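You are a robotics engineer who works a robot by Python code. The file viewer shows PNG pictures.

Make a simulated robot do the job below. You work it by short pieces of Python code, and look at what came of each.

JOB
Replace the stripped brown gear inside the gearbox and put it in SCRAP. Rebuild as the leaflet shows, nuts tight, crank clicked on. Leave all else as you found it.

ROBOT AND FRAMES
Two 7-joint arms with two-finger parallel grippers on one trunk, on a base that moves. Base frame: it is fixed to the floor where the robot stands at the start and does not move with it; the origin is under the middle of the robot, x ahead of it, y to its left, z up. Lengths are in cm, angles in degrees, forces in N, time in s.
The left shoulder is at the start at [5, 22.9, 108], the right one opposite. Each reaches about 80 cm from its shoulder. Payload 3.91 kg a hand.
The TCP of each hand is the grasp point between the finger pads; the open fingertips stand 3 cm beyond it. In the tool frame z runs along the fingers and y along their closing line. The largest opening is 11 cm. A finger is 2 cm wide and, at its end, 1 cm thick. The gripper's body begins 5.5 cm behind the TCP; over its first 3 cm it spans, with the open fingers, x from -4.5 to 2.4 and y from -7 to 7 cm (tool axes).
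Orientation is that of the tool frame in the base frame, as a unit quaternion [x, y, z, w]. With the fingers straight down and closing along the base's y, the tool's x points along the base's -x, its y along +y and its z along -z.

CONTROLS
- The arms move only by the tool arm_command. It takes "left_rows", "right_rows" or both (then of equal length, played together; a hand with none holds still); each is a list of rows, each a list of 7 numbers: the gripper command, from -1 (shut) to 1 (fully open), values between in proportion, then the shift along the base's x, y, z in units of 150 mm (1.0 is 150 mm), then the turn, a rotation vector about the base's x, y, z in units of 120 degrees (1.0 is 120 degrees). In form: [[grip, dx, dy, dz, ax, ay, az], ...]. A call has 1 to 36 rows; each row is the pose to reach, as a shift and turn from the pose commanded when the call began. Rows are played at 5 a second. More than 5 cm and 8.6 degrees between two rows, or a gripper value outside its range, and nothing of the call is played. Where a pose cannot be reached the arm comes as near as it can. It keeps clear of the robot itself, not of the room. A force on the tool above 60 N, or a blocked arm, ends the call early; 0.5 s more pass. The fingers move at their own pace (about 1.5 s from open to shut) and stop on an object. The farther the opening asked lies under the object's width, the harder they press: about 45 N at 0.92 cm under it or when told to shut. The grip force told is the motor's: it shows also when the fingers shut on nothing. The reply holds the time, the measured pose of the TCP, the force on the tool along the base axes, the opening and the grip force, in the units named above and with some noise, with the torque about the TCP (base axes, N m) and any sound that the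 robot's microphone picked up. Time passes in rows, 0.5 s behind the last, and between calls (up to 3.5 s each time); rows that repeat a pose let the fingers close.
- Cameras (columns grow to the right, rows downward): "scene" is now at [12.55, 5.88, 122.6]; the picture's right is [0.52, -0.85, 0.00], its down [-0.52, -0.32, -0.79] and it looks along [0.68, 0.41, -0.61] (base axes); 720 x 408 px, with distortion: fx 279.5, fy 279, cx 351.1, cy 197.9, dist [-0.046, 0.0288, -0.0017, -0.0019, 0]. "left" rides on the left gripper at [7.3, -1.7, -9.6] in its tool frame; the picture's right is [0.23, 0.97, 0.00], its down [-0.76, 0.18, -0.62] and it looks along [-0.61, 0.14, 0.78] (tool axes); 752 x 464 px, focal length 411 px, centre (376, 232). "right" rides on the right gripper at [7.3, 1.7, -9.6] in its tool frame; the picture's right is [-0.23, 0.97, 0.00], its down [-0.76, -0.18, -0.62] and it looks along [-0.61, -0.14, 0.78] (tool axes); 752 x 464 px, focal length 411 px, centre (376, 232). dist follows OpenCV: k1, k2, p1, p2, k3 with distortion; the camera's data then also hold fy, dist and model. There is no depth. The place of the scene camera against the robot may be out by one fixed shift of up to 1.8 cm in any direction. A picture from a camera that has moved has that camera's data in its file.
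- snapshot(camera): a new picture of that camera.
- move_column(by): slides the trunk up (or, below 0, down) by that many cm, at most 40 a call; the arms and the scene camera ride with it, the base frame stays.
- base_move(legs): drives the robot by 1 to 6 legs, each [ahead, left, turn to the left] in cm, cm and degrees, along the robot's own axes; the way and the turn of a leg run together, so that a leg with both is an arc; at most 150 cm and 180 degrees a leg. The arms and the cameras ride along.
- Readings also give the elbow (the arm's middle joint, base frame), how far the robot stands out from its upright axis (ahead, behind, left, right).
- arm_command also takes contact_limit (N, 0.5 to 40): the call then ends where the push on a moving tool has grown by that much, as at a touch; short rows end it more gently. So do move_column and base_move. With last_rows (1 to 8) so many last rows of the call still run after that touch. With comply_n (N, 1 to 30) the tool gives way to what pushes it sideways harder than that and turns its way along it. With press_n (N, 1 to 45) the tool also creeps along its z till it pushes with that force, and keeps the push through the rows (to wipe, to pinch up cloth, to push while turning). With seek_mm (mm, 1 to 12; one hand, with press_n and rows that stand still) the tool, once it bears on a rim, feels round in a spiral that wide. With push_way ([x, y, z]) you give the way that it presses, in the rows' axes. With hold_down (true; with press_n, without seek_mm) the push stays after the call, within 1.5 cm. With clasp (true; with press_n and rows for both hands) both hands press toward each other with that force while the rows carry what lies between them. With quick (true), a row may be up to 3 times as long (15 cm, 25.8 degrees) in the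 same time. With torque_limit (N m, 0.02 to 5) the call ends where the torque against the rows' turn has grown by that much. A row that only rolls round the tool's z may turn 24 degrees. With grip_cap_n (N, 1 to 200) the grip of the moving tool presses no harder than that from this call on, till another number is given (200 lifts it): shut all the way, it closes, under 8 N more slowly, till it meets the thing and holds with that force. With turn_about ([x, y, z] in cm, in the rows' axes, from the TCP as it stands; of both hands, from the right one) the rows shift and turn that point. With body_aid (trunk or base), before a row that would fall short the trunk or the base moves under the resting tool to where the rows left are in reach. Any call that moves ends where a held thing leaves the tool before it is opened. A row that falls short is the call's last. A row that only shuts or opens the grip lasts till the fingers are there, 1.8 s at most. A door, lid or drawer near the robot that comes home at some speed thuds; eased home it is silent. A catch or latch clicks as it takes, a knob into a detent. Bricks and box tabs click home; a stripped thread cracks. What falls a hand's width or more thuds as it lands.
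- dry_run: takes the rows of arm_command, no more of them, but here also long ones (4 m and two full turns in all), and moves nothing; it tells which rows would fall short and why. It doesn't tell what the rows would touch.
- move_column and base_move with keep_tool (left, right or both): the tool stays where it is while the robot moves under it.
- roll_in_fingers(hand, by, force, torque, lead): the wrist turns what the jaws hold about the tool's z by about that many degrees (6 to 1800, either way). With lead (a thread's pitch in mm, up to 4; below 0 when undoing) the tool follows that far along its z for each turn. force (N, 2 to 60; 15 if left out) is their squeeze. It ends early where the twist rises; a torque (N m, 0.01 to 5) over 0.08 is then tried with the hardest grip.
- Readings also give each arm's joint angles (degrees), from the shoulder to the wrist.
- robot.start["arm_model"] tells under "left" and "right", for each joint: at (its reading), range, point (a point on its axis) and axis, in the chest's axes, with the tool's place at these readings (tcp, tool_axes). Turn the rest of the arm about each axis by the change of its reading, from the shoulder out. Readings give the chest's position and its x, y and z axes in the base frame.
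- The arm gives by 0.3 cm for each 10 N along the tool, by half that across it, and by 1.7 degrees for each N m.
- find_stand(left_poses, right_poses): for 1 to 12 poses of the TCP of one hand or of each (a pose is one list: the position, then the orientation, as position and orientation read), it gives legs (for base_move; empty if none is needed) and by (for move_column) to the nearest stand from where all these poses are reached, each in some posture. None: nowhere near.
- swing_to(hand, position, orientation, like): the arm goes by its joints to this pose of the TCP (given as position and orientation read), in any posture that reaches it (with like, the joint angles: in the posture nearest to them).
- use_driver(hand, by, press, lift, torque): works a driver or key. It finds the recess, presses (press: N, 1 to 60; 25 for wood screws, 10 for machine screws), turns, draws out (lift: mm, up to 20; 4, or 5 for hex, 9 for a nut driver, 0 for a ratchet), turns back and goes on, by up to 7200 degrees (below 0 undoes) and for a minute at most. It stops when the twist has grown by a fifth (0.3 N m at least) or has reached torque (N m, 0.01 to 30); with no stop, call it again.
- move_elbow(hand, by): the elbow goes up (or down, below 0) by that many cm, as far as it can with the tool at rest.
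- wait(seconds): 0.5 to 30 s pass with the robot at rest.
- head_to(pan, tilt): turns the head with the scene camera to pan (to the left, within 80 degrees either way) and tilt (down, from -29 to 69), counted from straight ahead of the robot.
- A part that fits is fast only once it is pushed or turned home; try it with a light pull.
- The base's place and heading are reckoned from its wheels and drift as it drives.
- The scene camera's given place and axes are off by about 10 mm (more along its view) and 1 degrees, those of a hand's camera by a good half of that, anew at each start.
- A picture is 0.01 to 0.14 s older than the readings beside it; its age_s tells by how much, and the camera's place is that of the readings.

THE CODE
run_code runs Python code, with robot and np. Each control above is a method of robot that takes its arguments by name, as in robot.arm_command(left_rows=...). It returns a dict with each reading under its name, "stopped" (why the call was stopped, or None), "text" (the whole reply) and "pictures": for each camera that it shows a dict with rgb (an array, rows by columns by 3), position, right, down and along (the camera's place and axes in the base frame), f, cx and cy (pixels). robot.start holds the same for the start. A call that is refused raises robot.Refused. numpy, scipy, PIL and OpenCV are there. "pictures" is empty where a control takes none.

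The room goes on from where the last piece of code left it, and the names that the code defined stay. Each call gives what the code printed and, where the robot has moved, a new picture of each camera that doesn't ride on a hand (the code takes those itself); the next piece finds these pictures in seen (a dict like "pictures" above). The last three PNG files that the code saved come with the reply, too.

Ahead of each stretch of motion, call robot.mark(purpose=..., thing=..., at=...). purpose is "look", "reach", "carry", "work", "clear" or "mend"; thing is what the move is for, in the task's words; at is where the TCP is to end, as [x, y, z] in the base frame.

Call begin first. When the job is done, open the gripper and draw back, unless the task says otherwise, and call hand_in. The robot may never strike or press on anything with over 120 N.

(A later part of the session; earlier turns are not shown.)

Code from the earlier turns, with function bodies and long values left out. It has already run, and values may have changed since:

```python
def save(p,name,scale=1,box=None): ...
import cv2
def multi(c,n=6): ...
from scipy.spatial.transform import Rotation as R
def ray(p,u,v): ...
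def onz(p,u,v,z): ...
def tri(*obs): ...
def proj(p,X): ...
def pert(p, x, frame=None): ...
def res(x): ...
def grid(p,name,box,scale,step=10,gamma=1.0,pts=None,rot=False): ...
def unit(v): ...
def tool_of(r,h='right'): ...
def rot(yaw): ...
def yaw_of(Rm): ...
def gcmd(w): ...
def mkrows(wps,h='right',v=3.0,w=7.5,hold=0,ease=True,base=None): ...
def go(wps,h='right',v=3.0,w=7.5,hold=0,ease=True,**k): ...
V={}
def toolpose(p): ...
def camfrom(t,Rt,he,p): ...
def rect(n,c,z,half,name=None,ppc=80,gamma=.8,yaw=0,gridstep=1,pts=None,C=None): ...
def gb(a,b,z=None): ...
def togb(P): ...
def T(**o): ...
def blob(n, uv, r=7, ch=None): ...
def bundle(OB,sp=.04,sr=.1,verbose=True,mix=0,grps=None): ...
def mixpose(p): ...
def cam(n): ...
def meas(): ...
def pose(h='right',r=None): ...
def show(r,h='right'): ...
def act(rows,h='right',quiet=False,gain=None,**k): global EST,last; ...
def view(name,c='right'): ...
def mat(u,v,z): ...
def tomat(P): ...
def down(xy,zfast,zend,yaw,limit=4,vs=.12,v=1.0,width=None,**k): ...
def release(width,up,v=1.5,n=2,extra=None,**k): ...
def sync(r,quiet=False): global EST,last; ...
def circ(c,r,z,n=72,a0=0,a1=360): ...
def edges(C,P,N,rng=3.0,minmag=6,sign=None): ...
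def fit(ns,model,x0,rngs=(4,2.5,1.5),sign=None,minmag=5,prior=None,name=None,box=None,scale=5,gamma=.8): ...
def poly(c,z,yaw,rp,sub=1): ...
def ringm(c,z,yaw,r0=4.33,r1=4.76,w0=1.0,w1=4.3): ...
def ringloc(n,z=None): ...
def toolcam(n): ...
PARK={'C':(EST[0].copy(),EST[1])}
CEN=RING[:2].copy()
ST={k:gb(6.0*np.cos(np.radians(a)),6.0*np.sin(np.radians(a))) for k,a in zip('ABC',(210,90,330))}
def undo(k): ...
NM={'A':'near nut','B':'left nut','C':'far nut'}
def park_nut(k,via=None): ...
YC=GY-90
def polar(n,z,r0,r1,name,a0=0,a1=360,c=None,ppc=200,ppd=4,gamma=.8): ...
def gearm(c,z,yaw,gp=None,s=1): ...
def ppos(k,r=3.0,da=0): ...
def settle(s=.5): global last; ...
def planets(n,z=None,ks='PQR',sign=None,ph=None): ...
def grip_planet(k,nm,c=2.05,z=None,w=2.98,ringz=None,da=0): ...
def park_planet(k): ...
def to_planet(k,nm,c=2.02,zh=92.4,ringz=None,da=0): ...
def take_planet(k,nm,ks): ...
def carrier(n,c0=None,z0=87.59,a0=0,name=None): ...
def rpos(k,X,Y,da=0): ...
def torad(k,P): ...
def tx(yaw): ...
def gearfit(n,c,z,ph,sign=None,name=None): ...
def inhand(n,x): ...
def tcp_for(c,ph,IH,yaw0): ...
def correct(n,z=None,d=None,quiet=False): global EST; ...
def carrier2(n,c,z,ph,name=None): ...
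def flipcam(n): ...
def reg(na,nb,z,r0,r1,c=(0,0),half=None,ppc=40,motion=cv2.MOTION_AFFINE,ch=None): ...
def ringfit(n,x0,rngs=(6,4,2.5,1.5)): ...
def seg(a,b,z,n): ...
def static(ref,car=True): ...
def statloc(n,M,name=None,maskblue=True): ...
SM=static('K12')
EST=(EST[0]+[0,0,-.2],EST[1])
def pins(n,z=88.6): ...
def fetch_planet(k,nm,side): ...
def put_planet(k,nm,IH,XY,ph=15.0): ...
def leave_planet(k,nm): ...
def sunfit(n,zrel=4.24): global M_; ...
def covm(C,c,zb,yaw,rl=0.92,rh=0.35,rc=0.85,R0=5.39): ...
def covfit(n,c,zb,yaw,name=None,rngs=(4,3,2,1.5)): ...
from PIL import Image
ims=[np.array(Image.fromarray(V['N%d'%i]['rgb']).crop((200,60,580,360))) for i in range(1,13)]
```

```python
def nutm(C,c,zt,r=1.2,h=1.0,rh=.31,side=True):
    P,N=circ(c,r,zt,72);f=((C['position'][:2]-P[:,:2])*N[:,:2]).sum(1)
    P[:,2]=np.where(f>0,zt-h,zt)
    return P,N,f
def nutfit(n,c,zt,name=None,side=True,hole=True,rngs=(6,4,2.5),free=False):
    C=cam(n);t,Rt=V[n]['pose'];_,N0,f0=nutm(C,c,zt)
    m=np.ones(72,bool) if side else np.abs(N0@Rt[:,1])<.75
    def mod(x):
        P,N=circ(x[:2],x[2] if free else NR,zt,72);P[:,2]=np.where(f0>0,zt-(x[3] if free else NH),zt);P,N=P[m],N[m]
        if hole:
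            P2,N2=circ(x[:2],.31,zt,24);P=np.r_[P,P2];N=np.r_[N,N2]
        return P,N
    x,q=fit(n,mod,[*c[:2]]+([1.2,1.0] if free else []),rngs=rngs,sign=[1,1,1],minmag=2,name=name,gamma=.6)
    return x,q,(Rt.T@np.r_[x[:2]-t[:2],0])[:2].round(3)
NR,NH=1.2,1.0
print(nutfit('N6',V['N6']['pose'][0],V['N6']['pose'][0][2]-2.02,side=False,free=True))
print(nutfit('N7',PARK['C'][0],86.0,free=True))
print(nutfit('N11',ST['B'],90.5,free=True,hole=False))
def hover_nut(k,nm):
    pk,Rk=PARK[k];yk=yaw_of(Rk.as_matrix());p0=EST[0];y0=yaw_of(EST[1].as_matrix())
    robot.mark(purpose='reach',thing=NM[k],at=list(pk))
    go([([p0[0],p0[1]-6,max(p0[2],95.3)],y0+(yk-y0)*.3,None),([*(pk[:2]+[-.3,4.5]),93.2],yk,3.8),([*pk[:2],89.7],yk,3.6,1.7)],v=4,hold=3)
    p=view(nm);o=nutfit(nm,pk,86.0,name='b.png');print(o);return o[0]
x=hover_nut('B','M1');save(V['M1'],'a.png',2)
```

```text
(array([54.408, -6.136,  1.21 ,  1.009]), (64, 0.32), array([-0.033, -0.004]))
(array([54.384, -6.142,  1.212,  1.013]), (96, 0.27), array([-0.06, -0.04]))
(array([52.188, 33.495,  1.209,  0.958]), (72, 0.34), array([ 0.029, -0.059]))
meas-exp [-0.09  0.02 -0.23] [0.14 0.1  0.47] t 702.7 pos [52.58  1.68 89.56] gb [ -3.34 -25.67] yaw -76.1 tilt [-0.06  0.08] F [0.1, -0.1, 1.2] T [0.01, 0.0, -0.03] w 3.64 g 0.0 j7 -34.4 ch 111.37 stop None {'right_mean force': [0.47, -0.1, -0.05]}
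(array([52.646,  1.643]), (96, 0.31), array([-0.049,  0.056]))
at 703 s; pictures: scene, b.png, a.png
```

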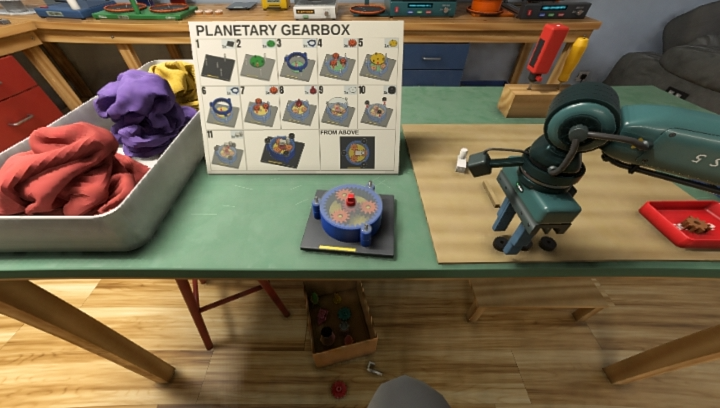

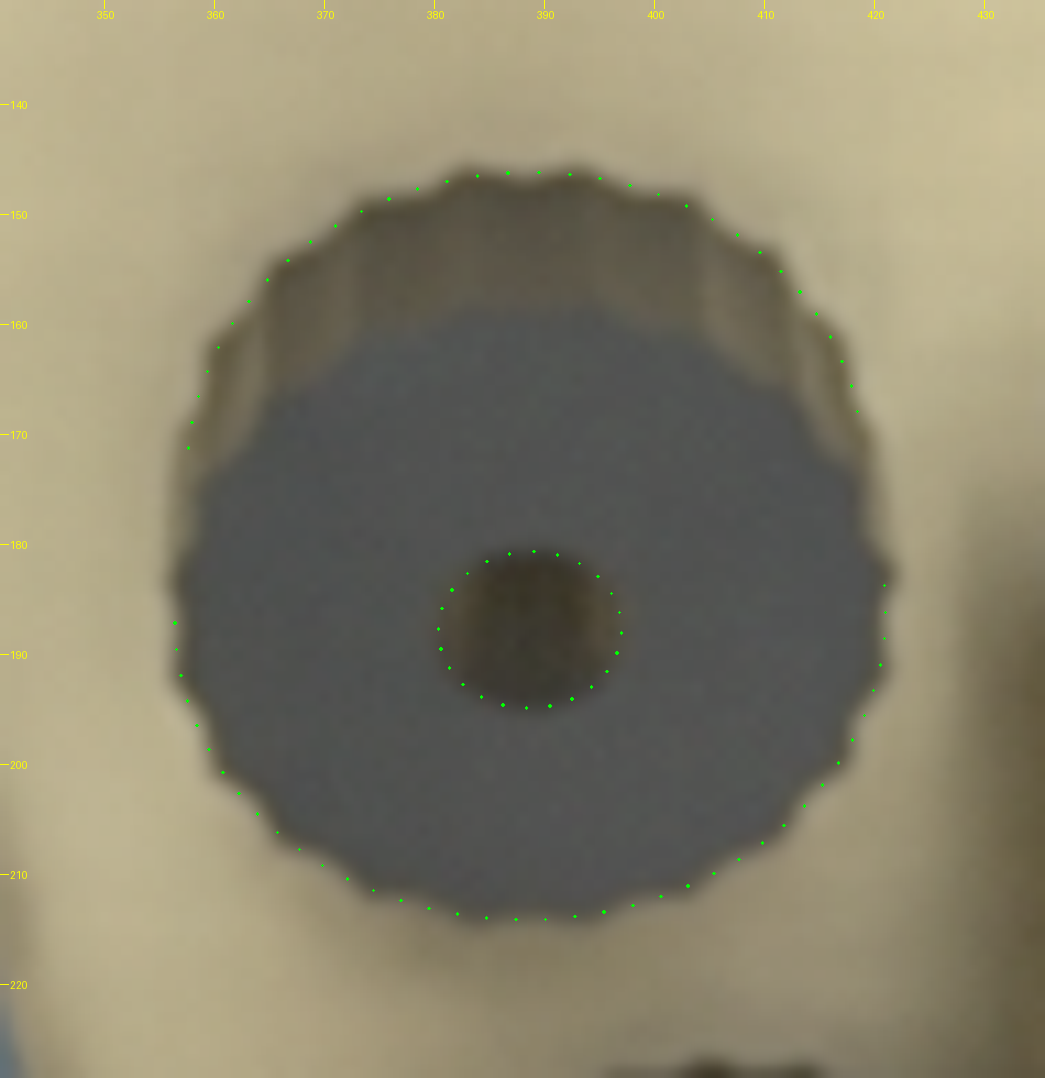

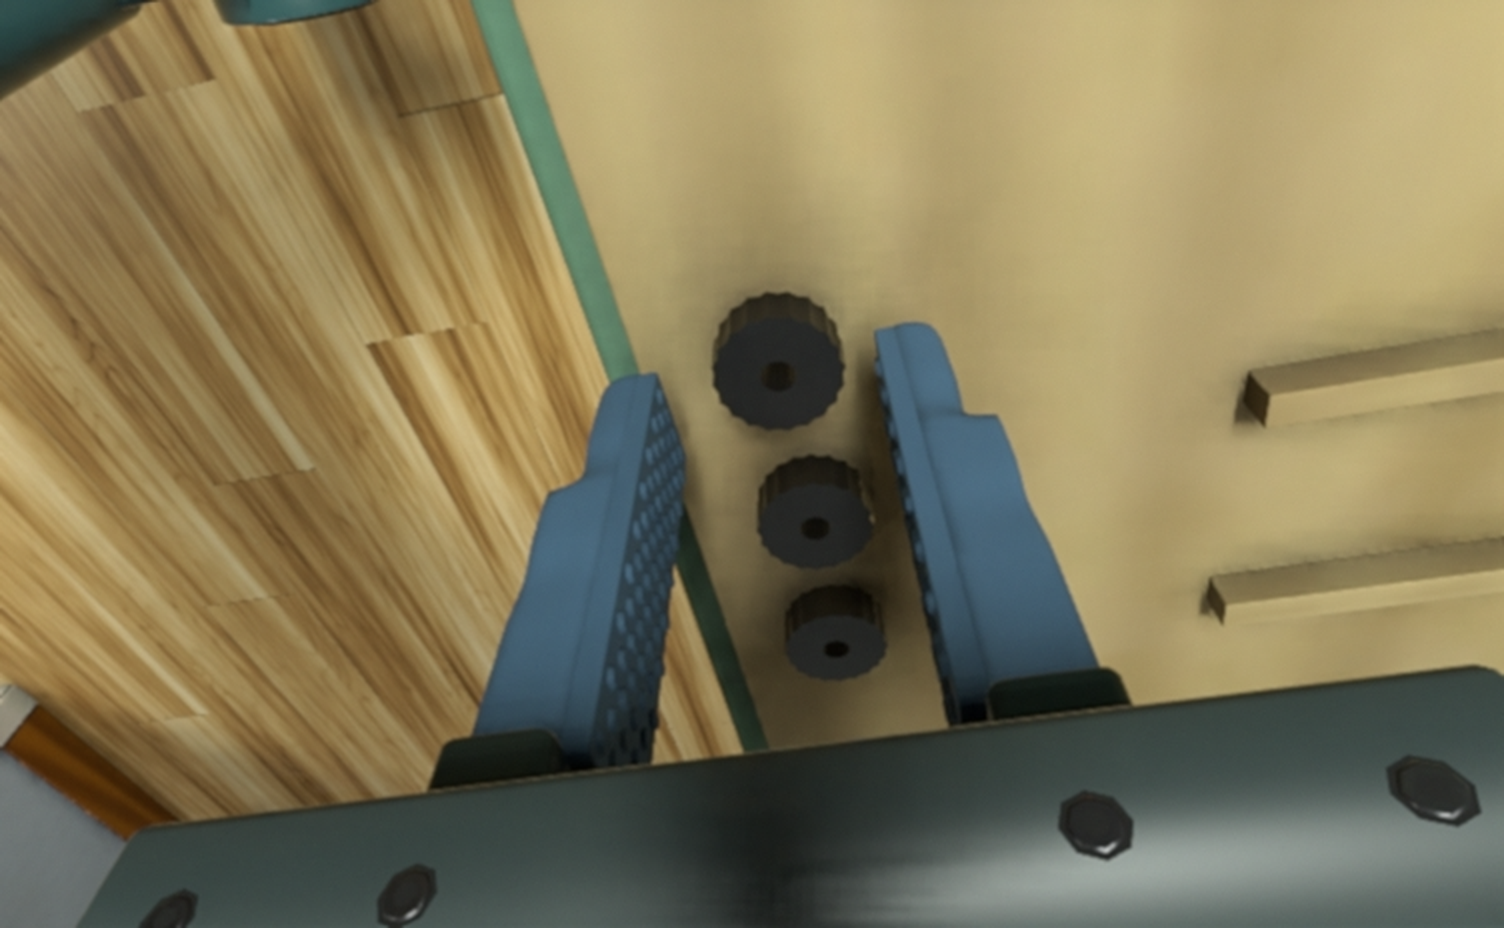

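```python
NR,NH=1.21,1.01
def grip_nut(x,nm):
    yk=yaw_of(EST[1].as_matrix())
    r=go([([*x[:2],89.1],yk,3.4,.3),([*x[:2],88.02],yk,3.1,.36)],ease=False,hold=2)
    view(nm+'a');o=nutfit(nm+'a',x,86.0,side=False);print(o)
    rows=mkrows([([*o[0][:2],88.02],yk,2.9)],ease=False);rows+=[[gcmd(2.55)]+rows[-1][1:]]+[[gcmd(2.0)]+rows[-1][1:]]*3
    act(rows);view(nm+'b');o=nutfit(nm+'b',o[0],86.0,side=False,name='b.png');print(o,EST[0][2]-86.0)
    return o[2],EST[0][2]-86.0
IN=grip_nut(x,'M2')
S_=seen['scene']
def sray(p,uv):
    K=np.array([[p['f'],0,p['cx']],[0,p.get('fy',p['f']),p['cy']],[0,0,1]]);n=cv2.undistortPoints(np.array([[uv]],float),K,np.array(p['dist'],float))[0,0]
    return np.array(p['position']),n[0]*np.array(p['right'])+n[1]*np.array(p['down'])+np.array(p['along'])
pts=[]
for uv in [(206,172),(398,173)]:
    o_,d_=sray(S_,uv);pts.append(o_+d_*(84.26-o_[2])/d_[2])
print(pts)
e=(pts[1]-pts[0]);Lw=np.linalg.norm(e);e/=Lw
for uv,b in [((189,20),pts[0]),((404,19),pts[1])]:
    o_,d_=sray(S_,uv);t=((b-o_)@e)/(d_@e);print(o_+t*d_)
print([(j['range']) for j in robot.start['arm_model']['right']['joints']] if 'joints' in robot.start['arm_model']['right'] else robot.start['arm_model']['right'])
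```

```text
meas-exp [-0.03 -0.14  0.09] [0.09 0.07 0.18] t 704.2 pos [52.64  1.6  88.05] gb [ -3.3  -25.75] yaw -76.0 tilt [-0.02  0.03] F [-1.6, -0.2, 0.3] T [0.0, 0.02, 0.0] w 3.1 g 0.0 j7 -34.7 ch 111.37 stop None {'right_mean force': [0.09, -0.36, -0.45]}
(array([52.671,  1.629]), (62, 0.35), array([0.018, 0.039]))
meas-exp [-0.05 -0.11  0.09] [0.1  0.04 0.18] t 705.5 pos [52.66  1.6  88.05] gb [ -3.28 -25.76] yaw -76.0 tilt [-0.01  0.03] F [-0.2, 0.4, 3.0] T [0.02, -0.02, 0.0] w 2.4 g 17.5 j7 -34.7 ch 111.37 stop None {'right_mean force': [0.15, -0.08, 1.8]}
(array([52.636,  1.602]), (60, 0.28), array([ 0.011, -0.017])) 2.0470719165790143
[array([61.683, 62.657, 84.26 ]), array([71.38 , 19.152, 84.26 ])]
[ 77.582  66.201 111.578]
[ 87.266  22.693 111.849]
{'at': [98.99, 6.06, -75.52, 85.94, -81.85, 105.85, -97.83], 'range': [[-66.0, 170.0], [-23.0, 147.0], [-147.0, 147.0], [2.0, 144.0], [-164.0, 164.0], [-115.0, 115.0], [-172.0, 172.0]], 'point': [[5.0, -16.46, 0.0], [5.0, -22.9, 0.0], [14.13, -23.88, 1.45], [35.57, -24.25, 5.34], [38.78, -15.45, 8.24], [41.46, 3.99, 13.82], [41.46, 3.99, 8.32]], 'axis': [[0.0, -1.0, 0.0], [0.1563, 0.0, -0.9877], [0.9822, -0.1056, 0.1554], [-0.1774, -0.2487, 0.9522], [0.1313, 0.9529, 0.2734], [-0.9906, 0.1365, 0.0], [0.0, 0.0003, -1.0]], 'slides': [False, False, False, False, False, False, False], 'tcp': [41.46, 4.0, -5.18], 'tool_axes': [[-1.0, 0.0004, 0.0], [0.0004, 1.0, 0.0003], [0.0, 0.0003, -1.0]]}
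at 706 s; pictures: scene, b.png
```

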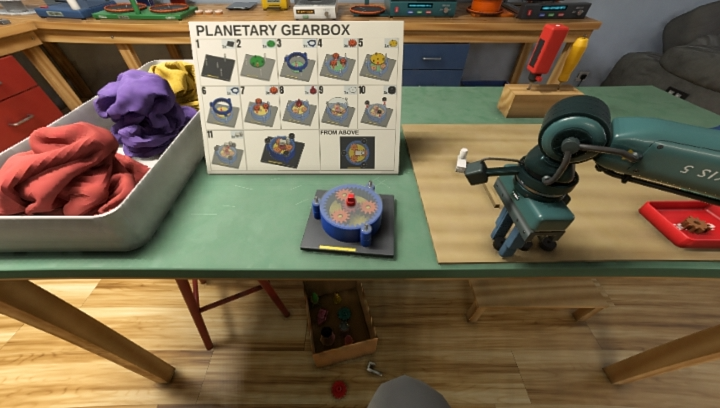

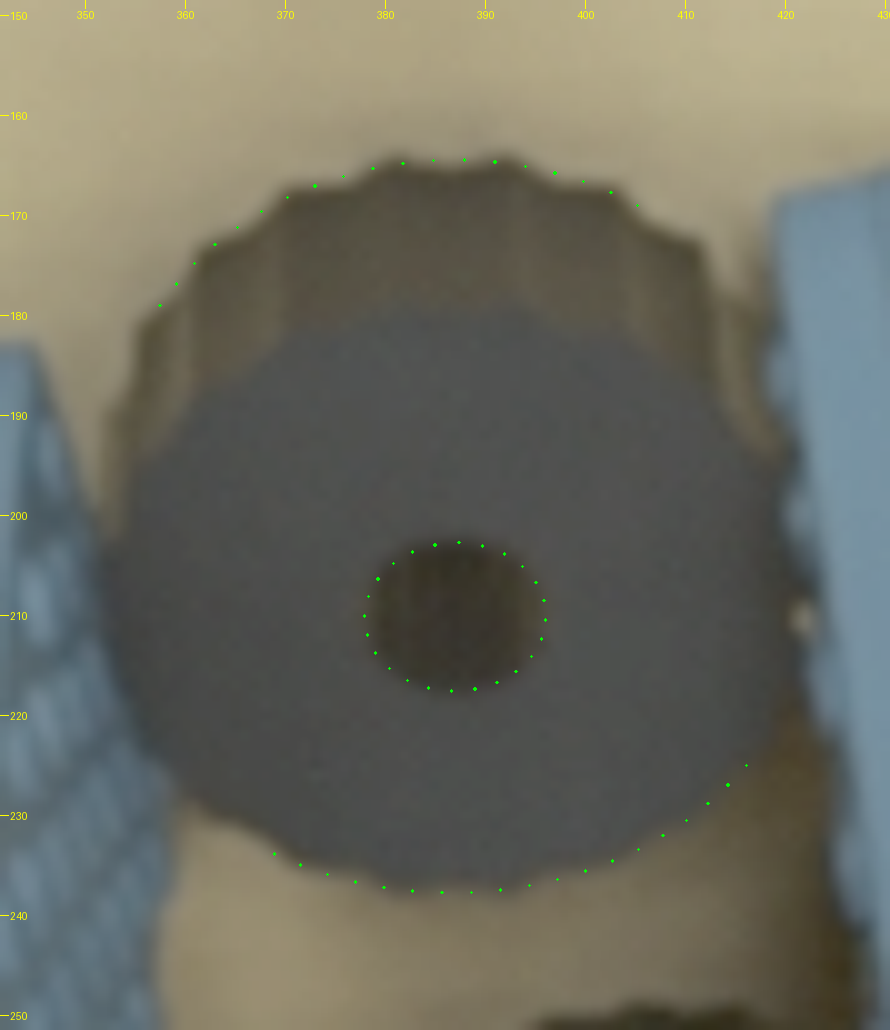

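```python
def incorr(P,d):
    Rz=R.from_euler('z',-d[3],degrees=True);c3=np.r_[CEN,0];return Rz.apply(np.r_[P[:2],0]-np.r_[d[:2],0]-c3)[:2]+CEN
for n,k in [('N10','B'),('N11','B'),('N8','A'),('N1','C'),('N2','C')]:
    a,qa=ringloc(n);b,qb=statloc(n,SM)
    xa=nutfit(n,ST[k],90.5+a[2],hole=False,side=False)[0];xb=nutfit(n,ST[k],90.5+b[2],hole=False,side=False)[0]
    print(n,k,a,qa,b,qb,'stud-ST ring',incorr(xa,a)-ST[k],'plate',incorr(xb,b)-ST[k])
def carry_nut(k,nm,IN):
    yw=YC;xy=ST[k]-rot(yw).as_matrix()[:2,:2]@IN[0];zh=90.5+1.25+IN[1]
    robot.mark(purpose='carry',thing=NM[k],at=[*xy,90.95+IN[1]])
    p0=EST[0];y0=yaw_of(EST[1].as_matrix())
    go([(p0+[0,0,2.2],y0,None,1.5),(p0+[0,3.5,6.5],y0+(yw-y0)*.15),([xy[0],xy[1]-3.5,95.9],yw),([*xy,95.2],yw,None,2),([*xy,zh],yw,None,.9)],v=3.8,hold=4)
    p=view(nm);print(ringloc(nm),statloc(nm,SM,name='b.png'));save(p,'a.png',2)
    print(nutfit(nm,EST[0],EST[0][2]-IN[1],side=False,rngs=(2,1.5)))
    return xy,yw
xy,yw=carry_nut('B','M3',IN)
```

```text
N10 B [-0.054  0.006  0.148  0.073] (45, 0.15) [-0.037 -0.118  0.009  0.168] (80, 0.08) stud-ST ring [ 0.031 -0.053] plate [ 0.022 -0.006]
N11 B [-0.132  0.088  0.049  0.84 ] (34, 0.26) [-0.06  -0.032 -0.042  0.04 ] (75, 0.08) stud-ST ring [ 0.17  -0.094] plate [ 0.012 -0.042]
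N8 A [ 0.     0.    -0.    -0.002] (88, 0.09) [ 0.012  0.009 -0.012  0.001] (99, 0.16) stud-ST ring [ 0.006 -0.033] plate [-0.006 -0.049]
N1 C [ 0.    -0.    -0.    -0.019] (110, 0.08) [-0.002 -0.025 -0.06   0.292] (116, 0.34) stud-ST ring [ 0.008 -0.046] plate [-0.009 -0.081]
N2 C [-0.   -0.   -0.   -0.04] (112, 0.11) [ 0.005 -0.023 -0.051  0.279] (100, 0.33) stud-ST ring [-0.006 -0.037] plate [-0.025 -0.079]
meas-exp [-0.08 -0.1  -0.08] [0.04 0.13 0.24] t 709.4 pos [52.21 33.45 93.75] gb [-0.04  5.93] yaw -83.2 tilt [-0.08  0.03] F [0.2, -0.8, -0.6] T [-0.06, -0.01, -0.01] w 2.4 g 17.0 j7 -14.5 ch 110.85 stop None {'right_mean force': [-0.1, -0.02, -0.06]}
(array([-0.038, -0.02 ,  0.01 , -0.448]), (55, 0.25)) (array([-0.044, -0.04 , -0.016,  0.019]), (80, 0.07))
(array([52.185, 33.467]), (64, 0.29), array([ 0.017, -0.022]))
at 709 s; pictures: scene, b.png, a.png
```

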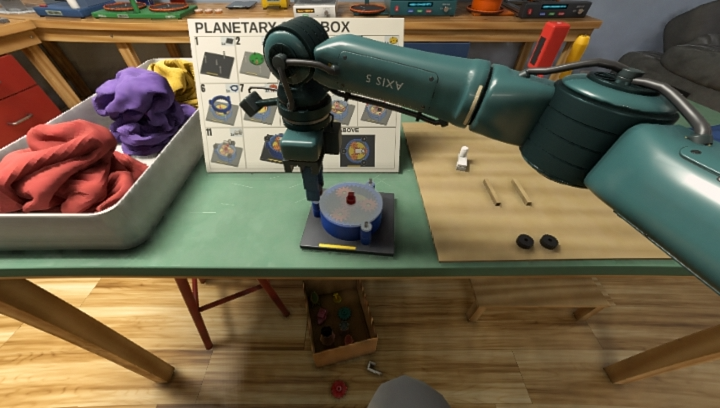

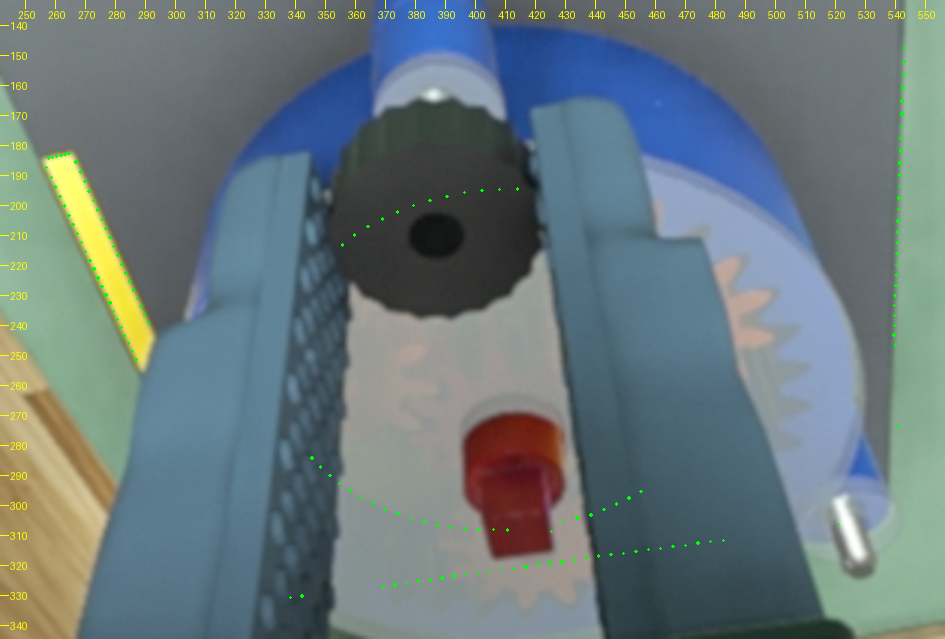

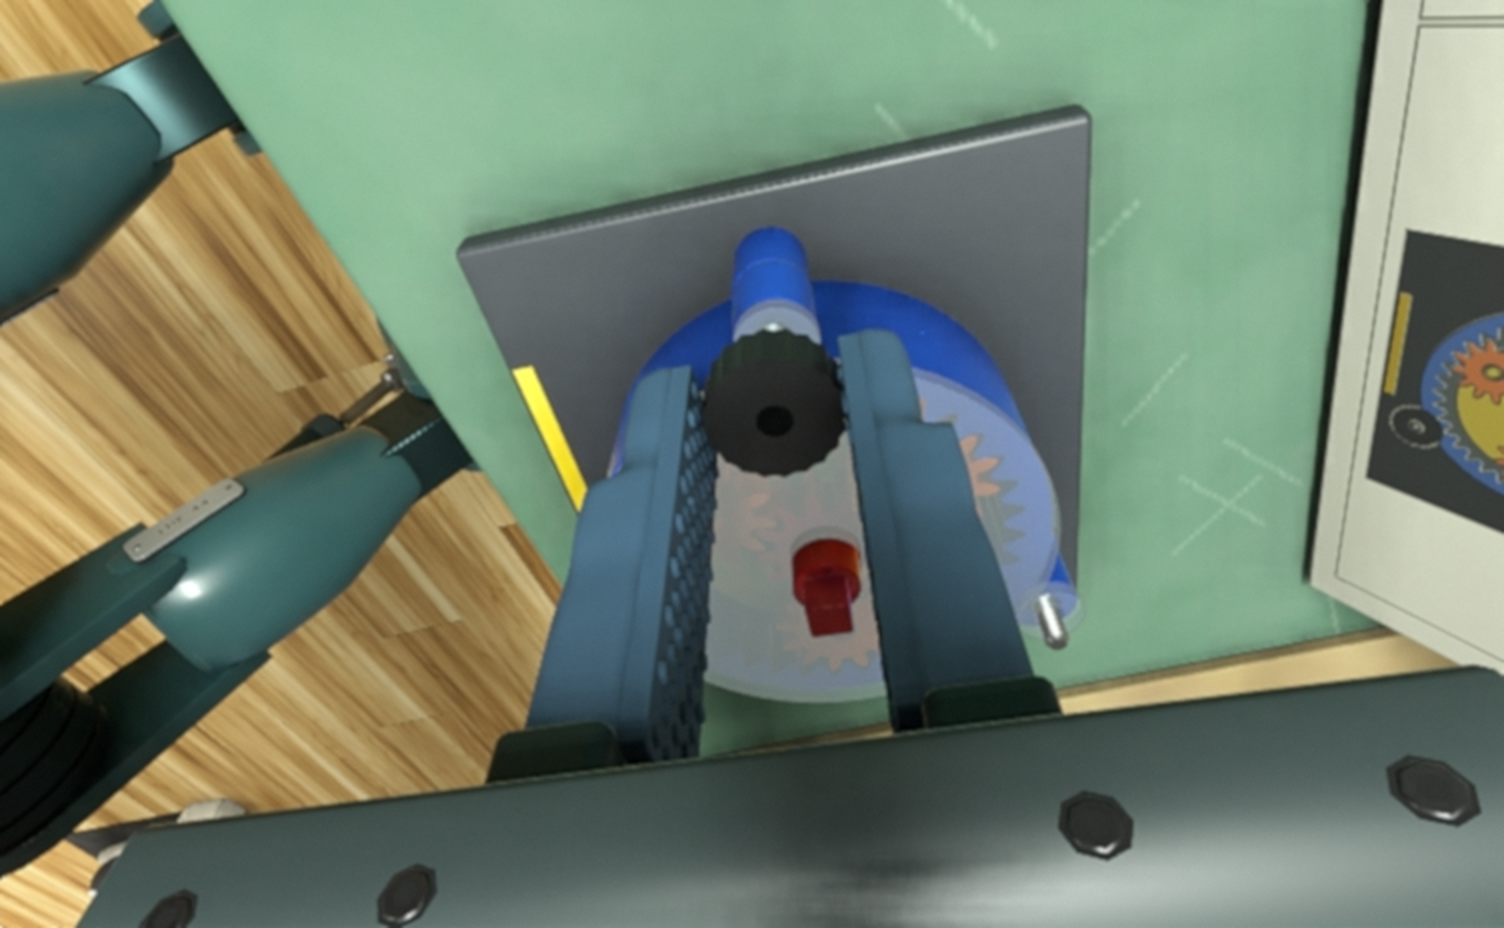

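```python
SO={'B':np.array([.015,-.03]),'A':np.array([-.006,-.049]),'C':np.array([-.017,-.08])}
def lower_nut(k,nm,IN):
    d,q=statloc(nm,SM);correct(nm,d=d);o=nutfit(nm,EST[0],EST[0][2]-IN[1],side=False,rngs=(2,1.5))
    e=ST[k]+SO[k]-o[0];print('shift',e);xy=EST[0][:2]+e;yw=yaw_of(EST[1].as_matrix())
    r=go([([*xy,90.2+1.25+IN[1]],yw,None,.1),([*xy,90.6+IN[1]],yw,None,.09)],ease=False,contact_limit=3.5)
    p=view(nm+'a');d,q=statloc(nm+'a',SM);correct(nm+'a',d=d);o=nutfit(nm+'a',EST[0],EST[0][2]-IN[1],side=False,rngs=(2,1.5))
    print('nut top',round(EST[0][2]-IN[1],2),'off',o[0]-ST[k]-SO[k],o[2],d,q);save(p,'a.png',2)
    return EST[0][2]-IN[1]
lower_nut('B','M3',IN)
```

```text
shift [ 0.021 -0.014]
meas-exp [ 0.05 -0.04  0.77] [0.05 0.05 0.16] t 711.3 pos [52.32 33.44 93.42] gb [0.08 5.9 ] yaw -83.1 tilt [-0.05  0.05] F [-0.5, -0.9, -0.4] T [-0.02, 0.02, 0.0] w 2.4 g 17.2 j7 -14.8 ch 110.85 stop stopped in row 7 (right hand): the force on the tool changed by as much as was asked; the commanded pose now lies on the row's line, as far along as the tool got {'stopped in row 7 (right hand)': "the force on the tool changed by as much as was asked; the commanded pose now lies on the row's line, as far along as the tool got"}
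nut top 91.41 off [0.075 0.045] [ 0.017 -0.021] [-0.    -0.084 -0.041  0.239] (88, 0.08)
at 711 s; pictures: scene, a.png
```

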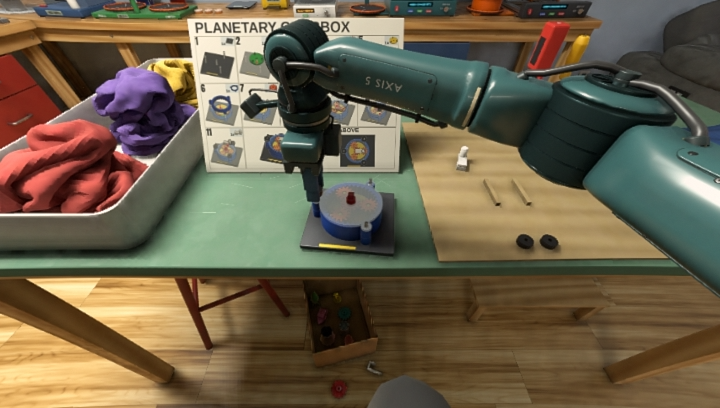

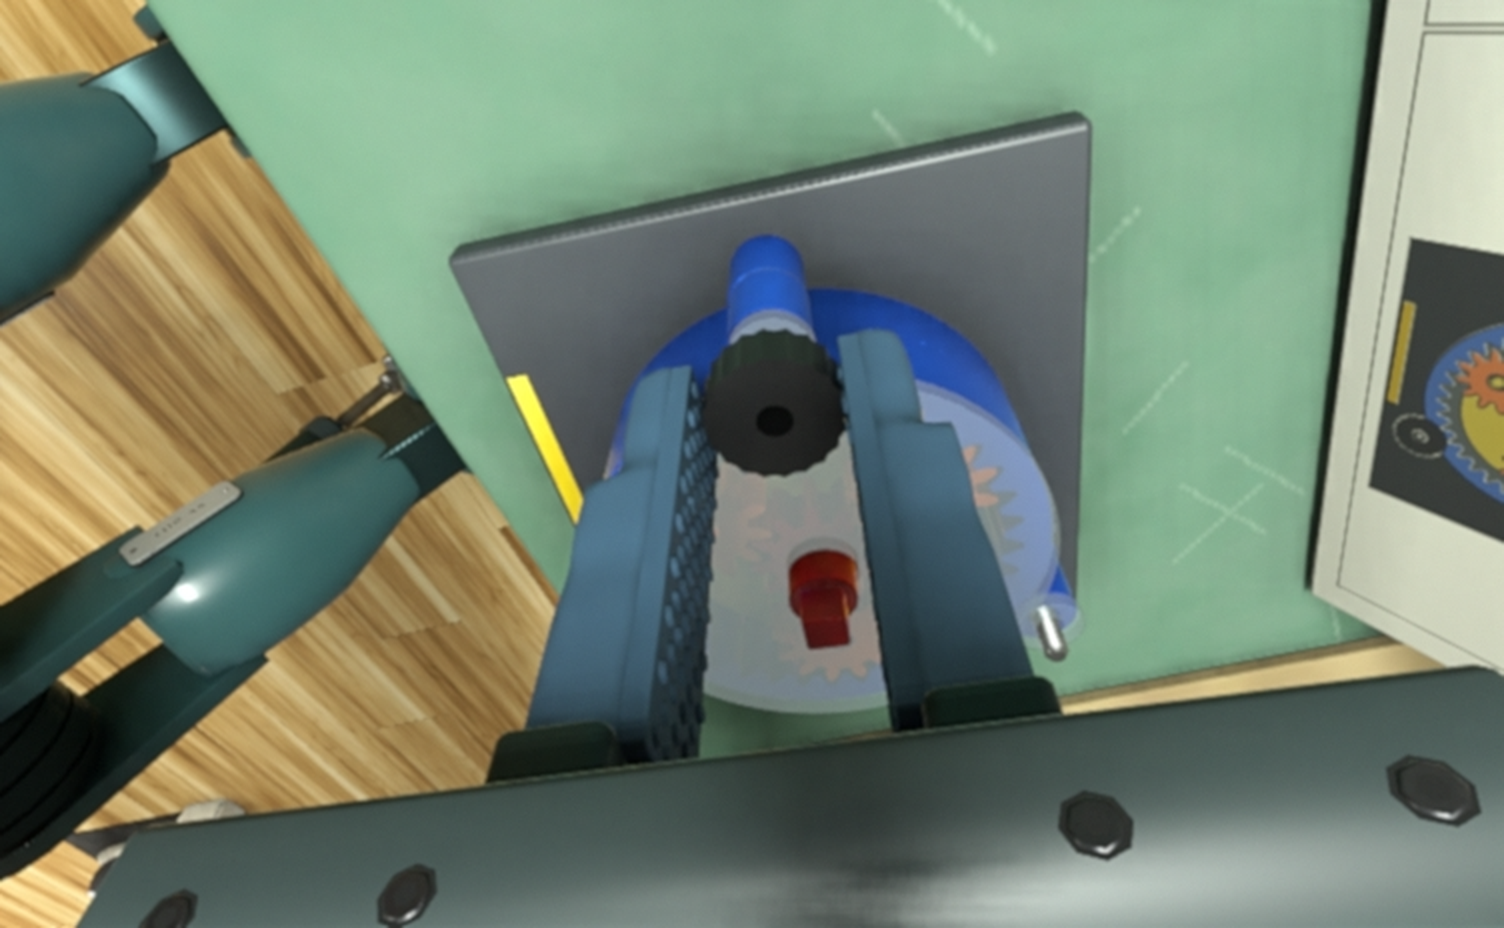

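```python
def recentre_nut(k,nm,nm2,IN):
    o=nutfit(nm,EST[0],EST[0][2]-IN[1],side=False,rngs=(2,1.5))
    e=ST[k]+SO[k]-o[0];print('shift',e);xy=EST[0][:2]+e;yw=yaw_of(EST[1].as_matrix());z=EST[0][2]
    rows=mkrows([([*xy,z],yw,None,.05)],ease=False,hold=1)
    n=int(np.ceil((z-90.6-IN[1])/.09))
    rows+=[rows[-1][:3]+[(90.6+IN[1]-z)*(i+1)/n/15]+rows[-1][4:] for i in range(n)]
    act(rows,contact_limit=3.5)
    p=view(nm2);d,q=statloc(nm2,SM);correct(nm2,d=d);o=nutfit(nm2,EST[0],EST[0][2]-IN[1],side=False,rngs=(2,1.5))
    print('nut top',round(EST[0][2]-IN[1],2),'off',o[0]-ST[k]-SO[k],o[2],d,q);save(p,'a.png',2)
recentre_nut('B','M3a','M3b',IN)
```

```text
shift [-0.075 -0.045]
meas-exp [-0.07 -0.01  0.26] [ 0.25 -0.3   0.29] t 713.9 pos [52.2  33.47 92.91] gb [-0.04  5.95] yaw -83.0 tilt [0.3  0.25] F [0.7, -0.5, -0.6] T [-0.01, 0.04, 0.0] w 2.4 g 17.8 j7 -14.3 ch 110.85 stop stopped in row 10 (right hand): the force on the tool changed by as much as was asked; the commanded pose now lies on the row's line, as far along as the tool got {'stopped in row 10 (right hand)': "the force on the tool changed by as much as was asked; the commanded pose now lies on the row's line, as far along as the tool got"}
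nut top 90.93 off [-0.006  0.026] [ 0.019 -0.002] [-0.033 -0.027 -0.072  0.122] (86, 0.08)
at 714 s; pictures: scene, a.png
```

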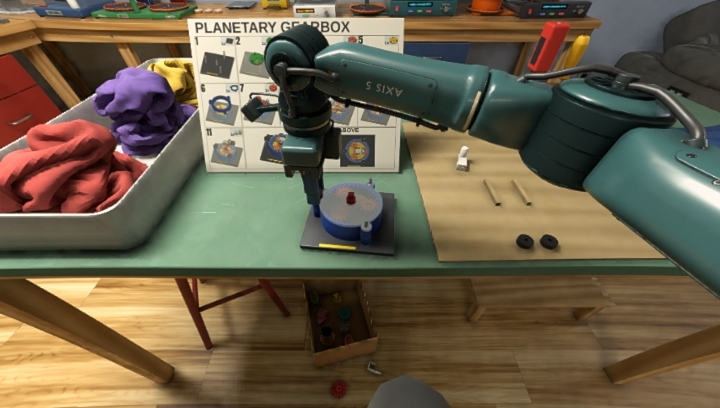

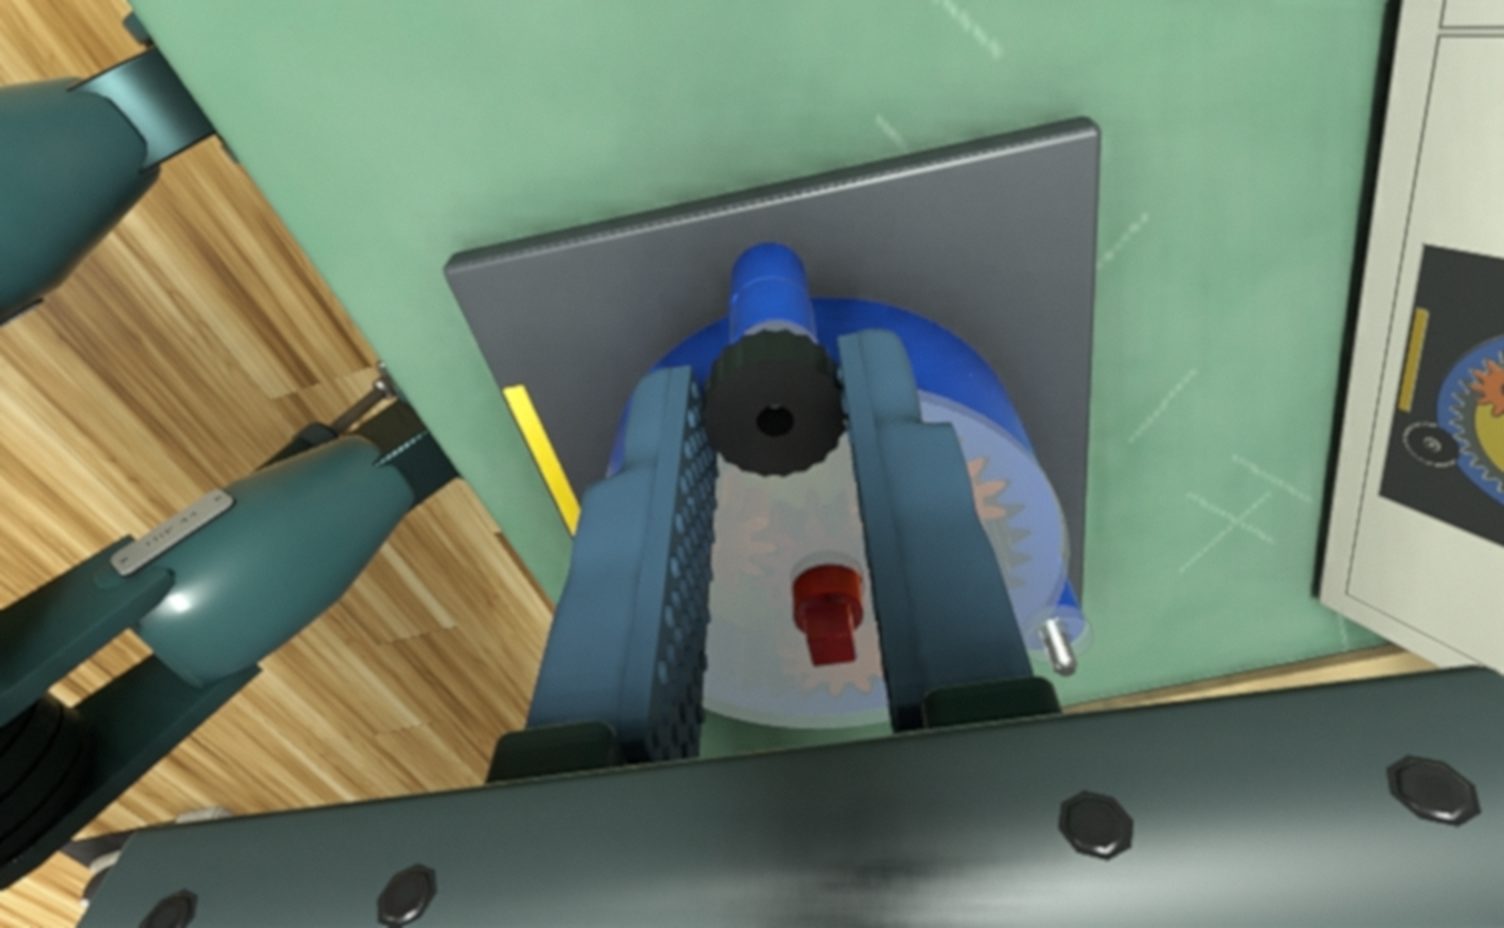

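```python
def nutheight(k,nm):
    p=view(nm);d,q=statloc(nm,SM);print('plate',d,q);correct(nm,d=d)
    C=cam(nm);t,Rt=V[nm]['pose'];c=ST[k]+SO[k];_,N0,f0=nutm(C,c,90.6)
    def mod(x):
        P,N=circ(x[:2],NR,x[2],72);P[:,2]=np.where(f0>0,x[2]-NH,x[2]);P2,N2=circ(x[:2],.31,x[2],24);return np.r_[P,P2],np.r_[N,N2]
    x,q=fit(nm,mod,[*c,EST[0][2]-2.05],rngs=(6,4,2.5),sign=[1,1,1],minmag=2,name='b.png',gamma=.5);print('nut',x[:2]-c,x[2],q);save(p,'a.png',2)
    return x
robot.mark(purpose='work',thing=NM['B'],at=[*ST['B'],92.55])
r=robot.roll_in_fingers(hand='right',by=1800,force=15,lead=1.0);sync(r)
nutheight('B','M4')
```

```text
t 772.1 pos [52.25 33.44 92.59] gb [0.01 5.92] yaw 105.7 tilt [-0.13 -0.25] F [0.7, -0.2, 0.1] T [0.02, -0.01, -0.04] w 3.8 g 0.0 j7 156.8 ch 110.85 stop None {'right_mean force': [-0.02, -0.16, -0.17], 'fingers rolled': 1070.0, 'strokes': 7}
plate [-0.069  0.012 -0.171  0.394] (54, 0.19)
nut [0.083 0.112] 90.63252325642902 (51, 0.18)
at 772 s; pictures: scene, b.png, a.png
```

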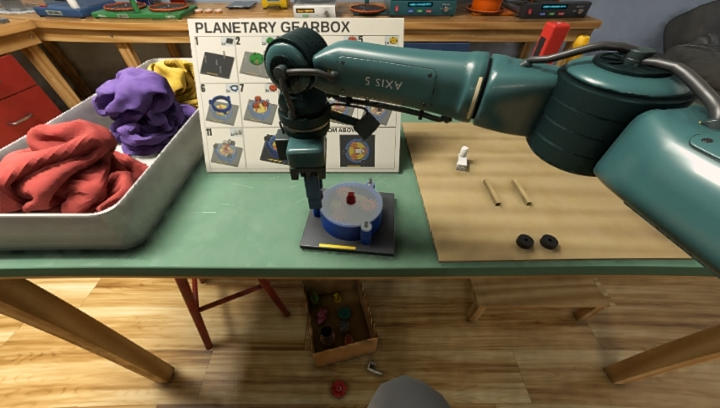

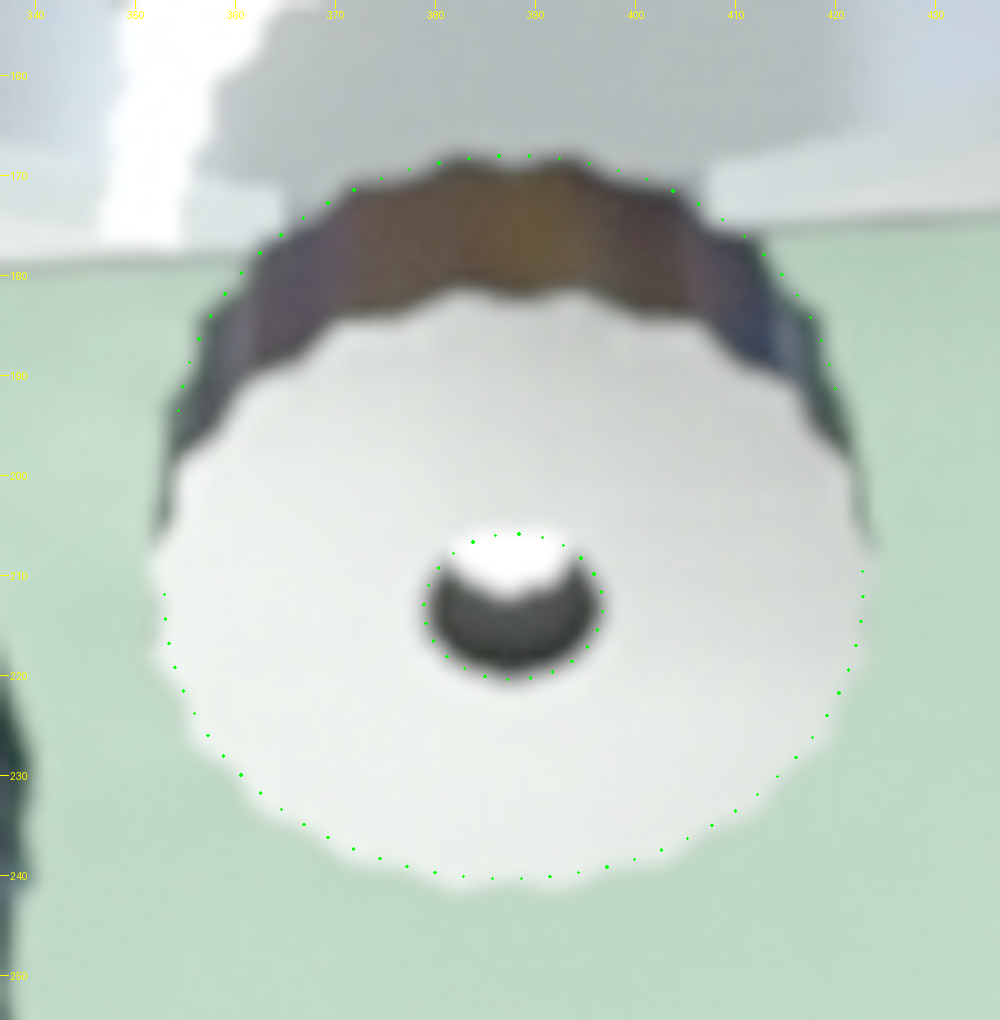

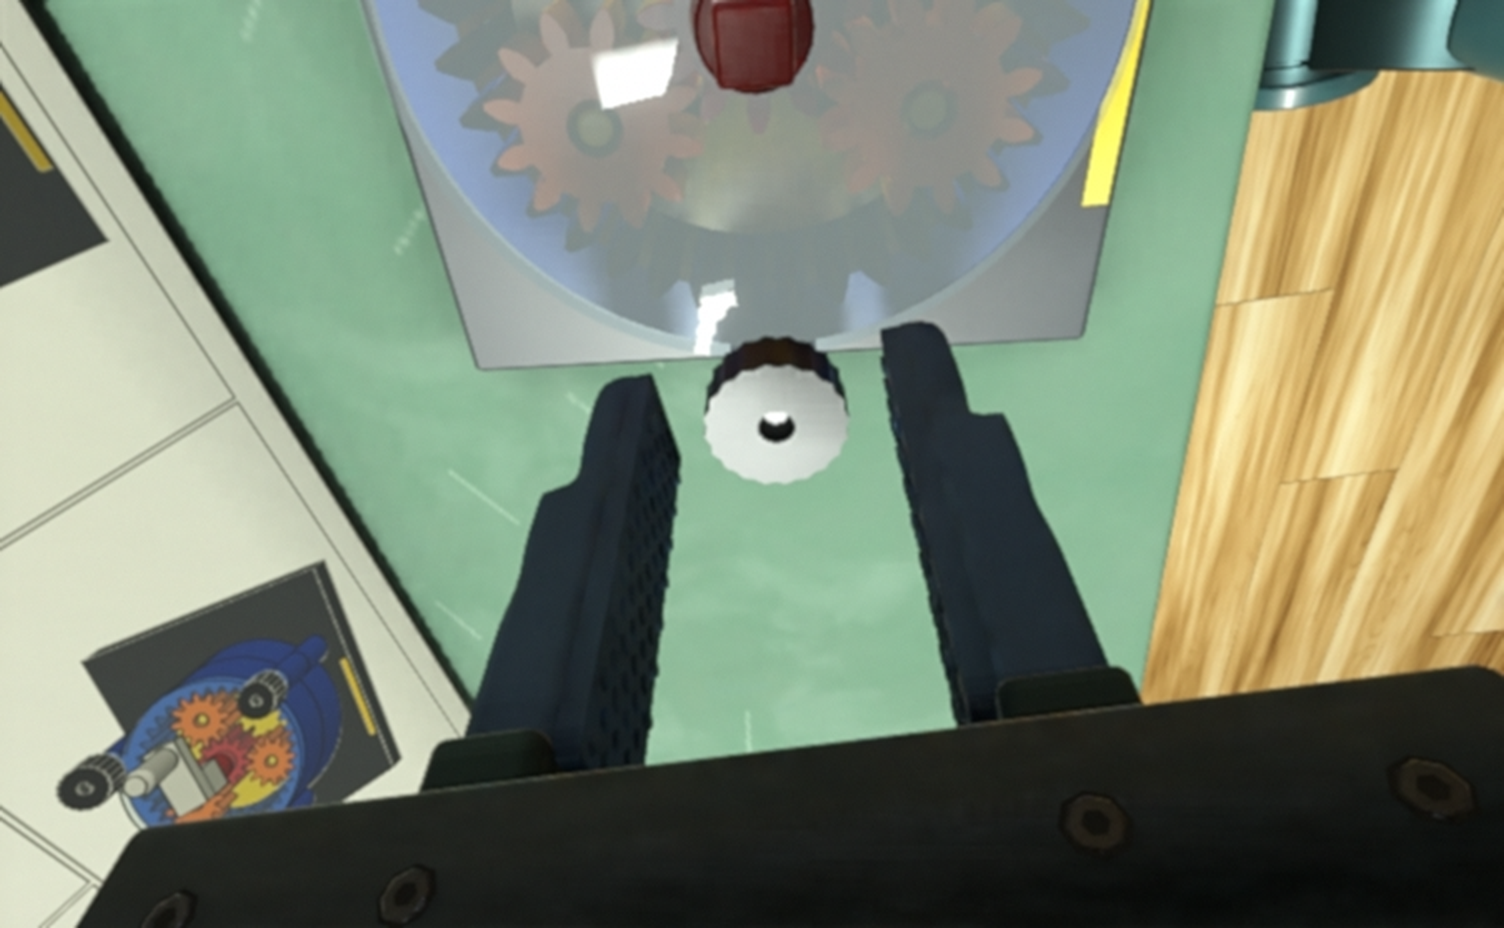

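```python
r=robot.roll_in_fingers(hand='right',by=1800,force=15,lead=1.0);sync(r);print(r['text'][-600:])
nutheight('B','M5')
```

```text
t 848.9 pos [52.15 33.49 92.33] gb [-0.09  5.98] yaw -20.9 tilt [ 0.1  -0.38] F [0.4, 0.6, -0.4] T [0.0, -0.01, -0.02] w 3.86 g 0.1 j7 -76.6 ch 110.85 stop it turns too hard, or the strokes slip, at about 0.59 N m {'right_mean force': [-0.25, -0.08, -0.05], 'fingers rolled': 667.0, 'strokes': 10}
orce: [0.4, 0.6, -0.4]
right_mean force: [-0.25, -0.08, -0.05]
right_torque: [0.0, -0.01, -0.02]
right_width: 3.86
right_grasp_force: 0.1
right_joint angles: [91.1, -2.1, -90.6, 67.3, -88.8, 90.2, -76.6]
right_elbow: [46.2, 4.01, 111.46]
trunk travel left (down, up): [-32.9, 17.4]
robot x, y, heading: [7.04, 15.05, 13.0]
stands out: [53.4, 29.5, 56.9, 29.5]
chest position: [6.76, 15.3, 110.85]
chest axes: [[0.974, 0.2264, 0.0], [-0.2264, 0.974, 0.0], [0.0, 0.0, 1.0]]
head pan, tilt: [0.0, 44.0]
fingers rolled: 667.0
strokes: 10
stopped: it turns too hard, or the strokes slip, at about 0.59 N m
plate [-0.084 -0.094 -0.126  0.15 ] (93, 0.08)
nut [0.09  0.018] 90.40747642354714 (94, 0.37)
at 849 s; pictures: scene, b.png, a.png
```

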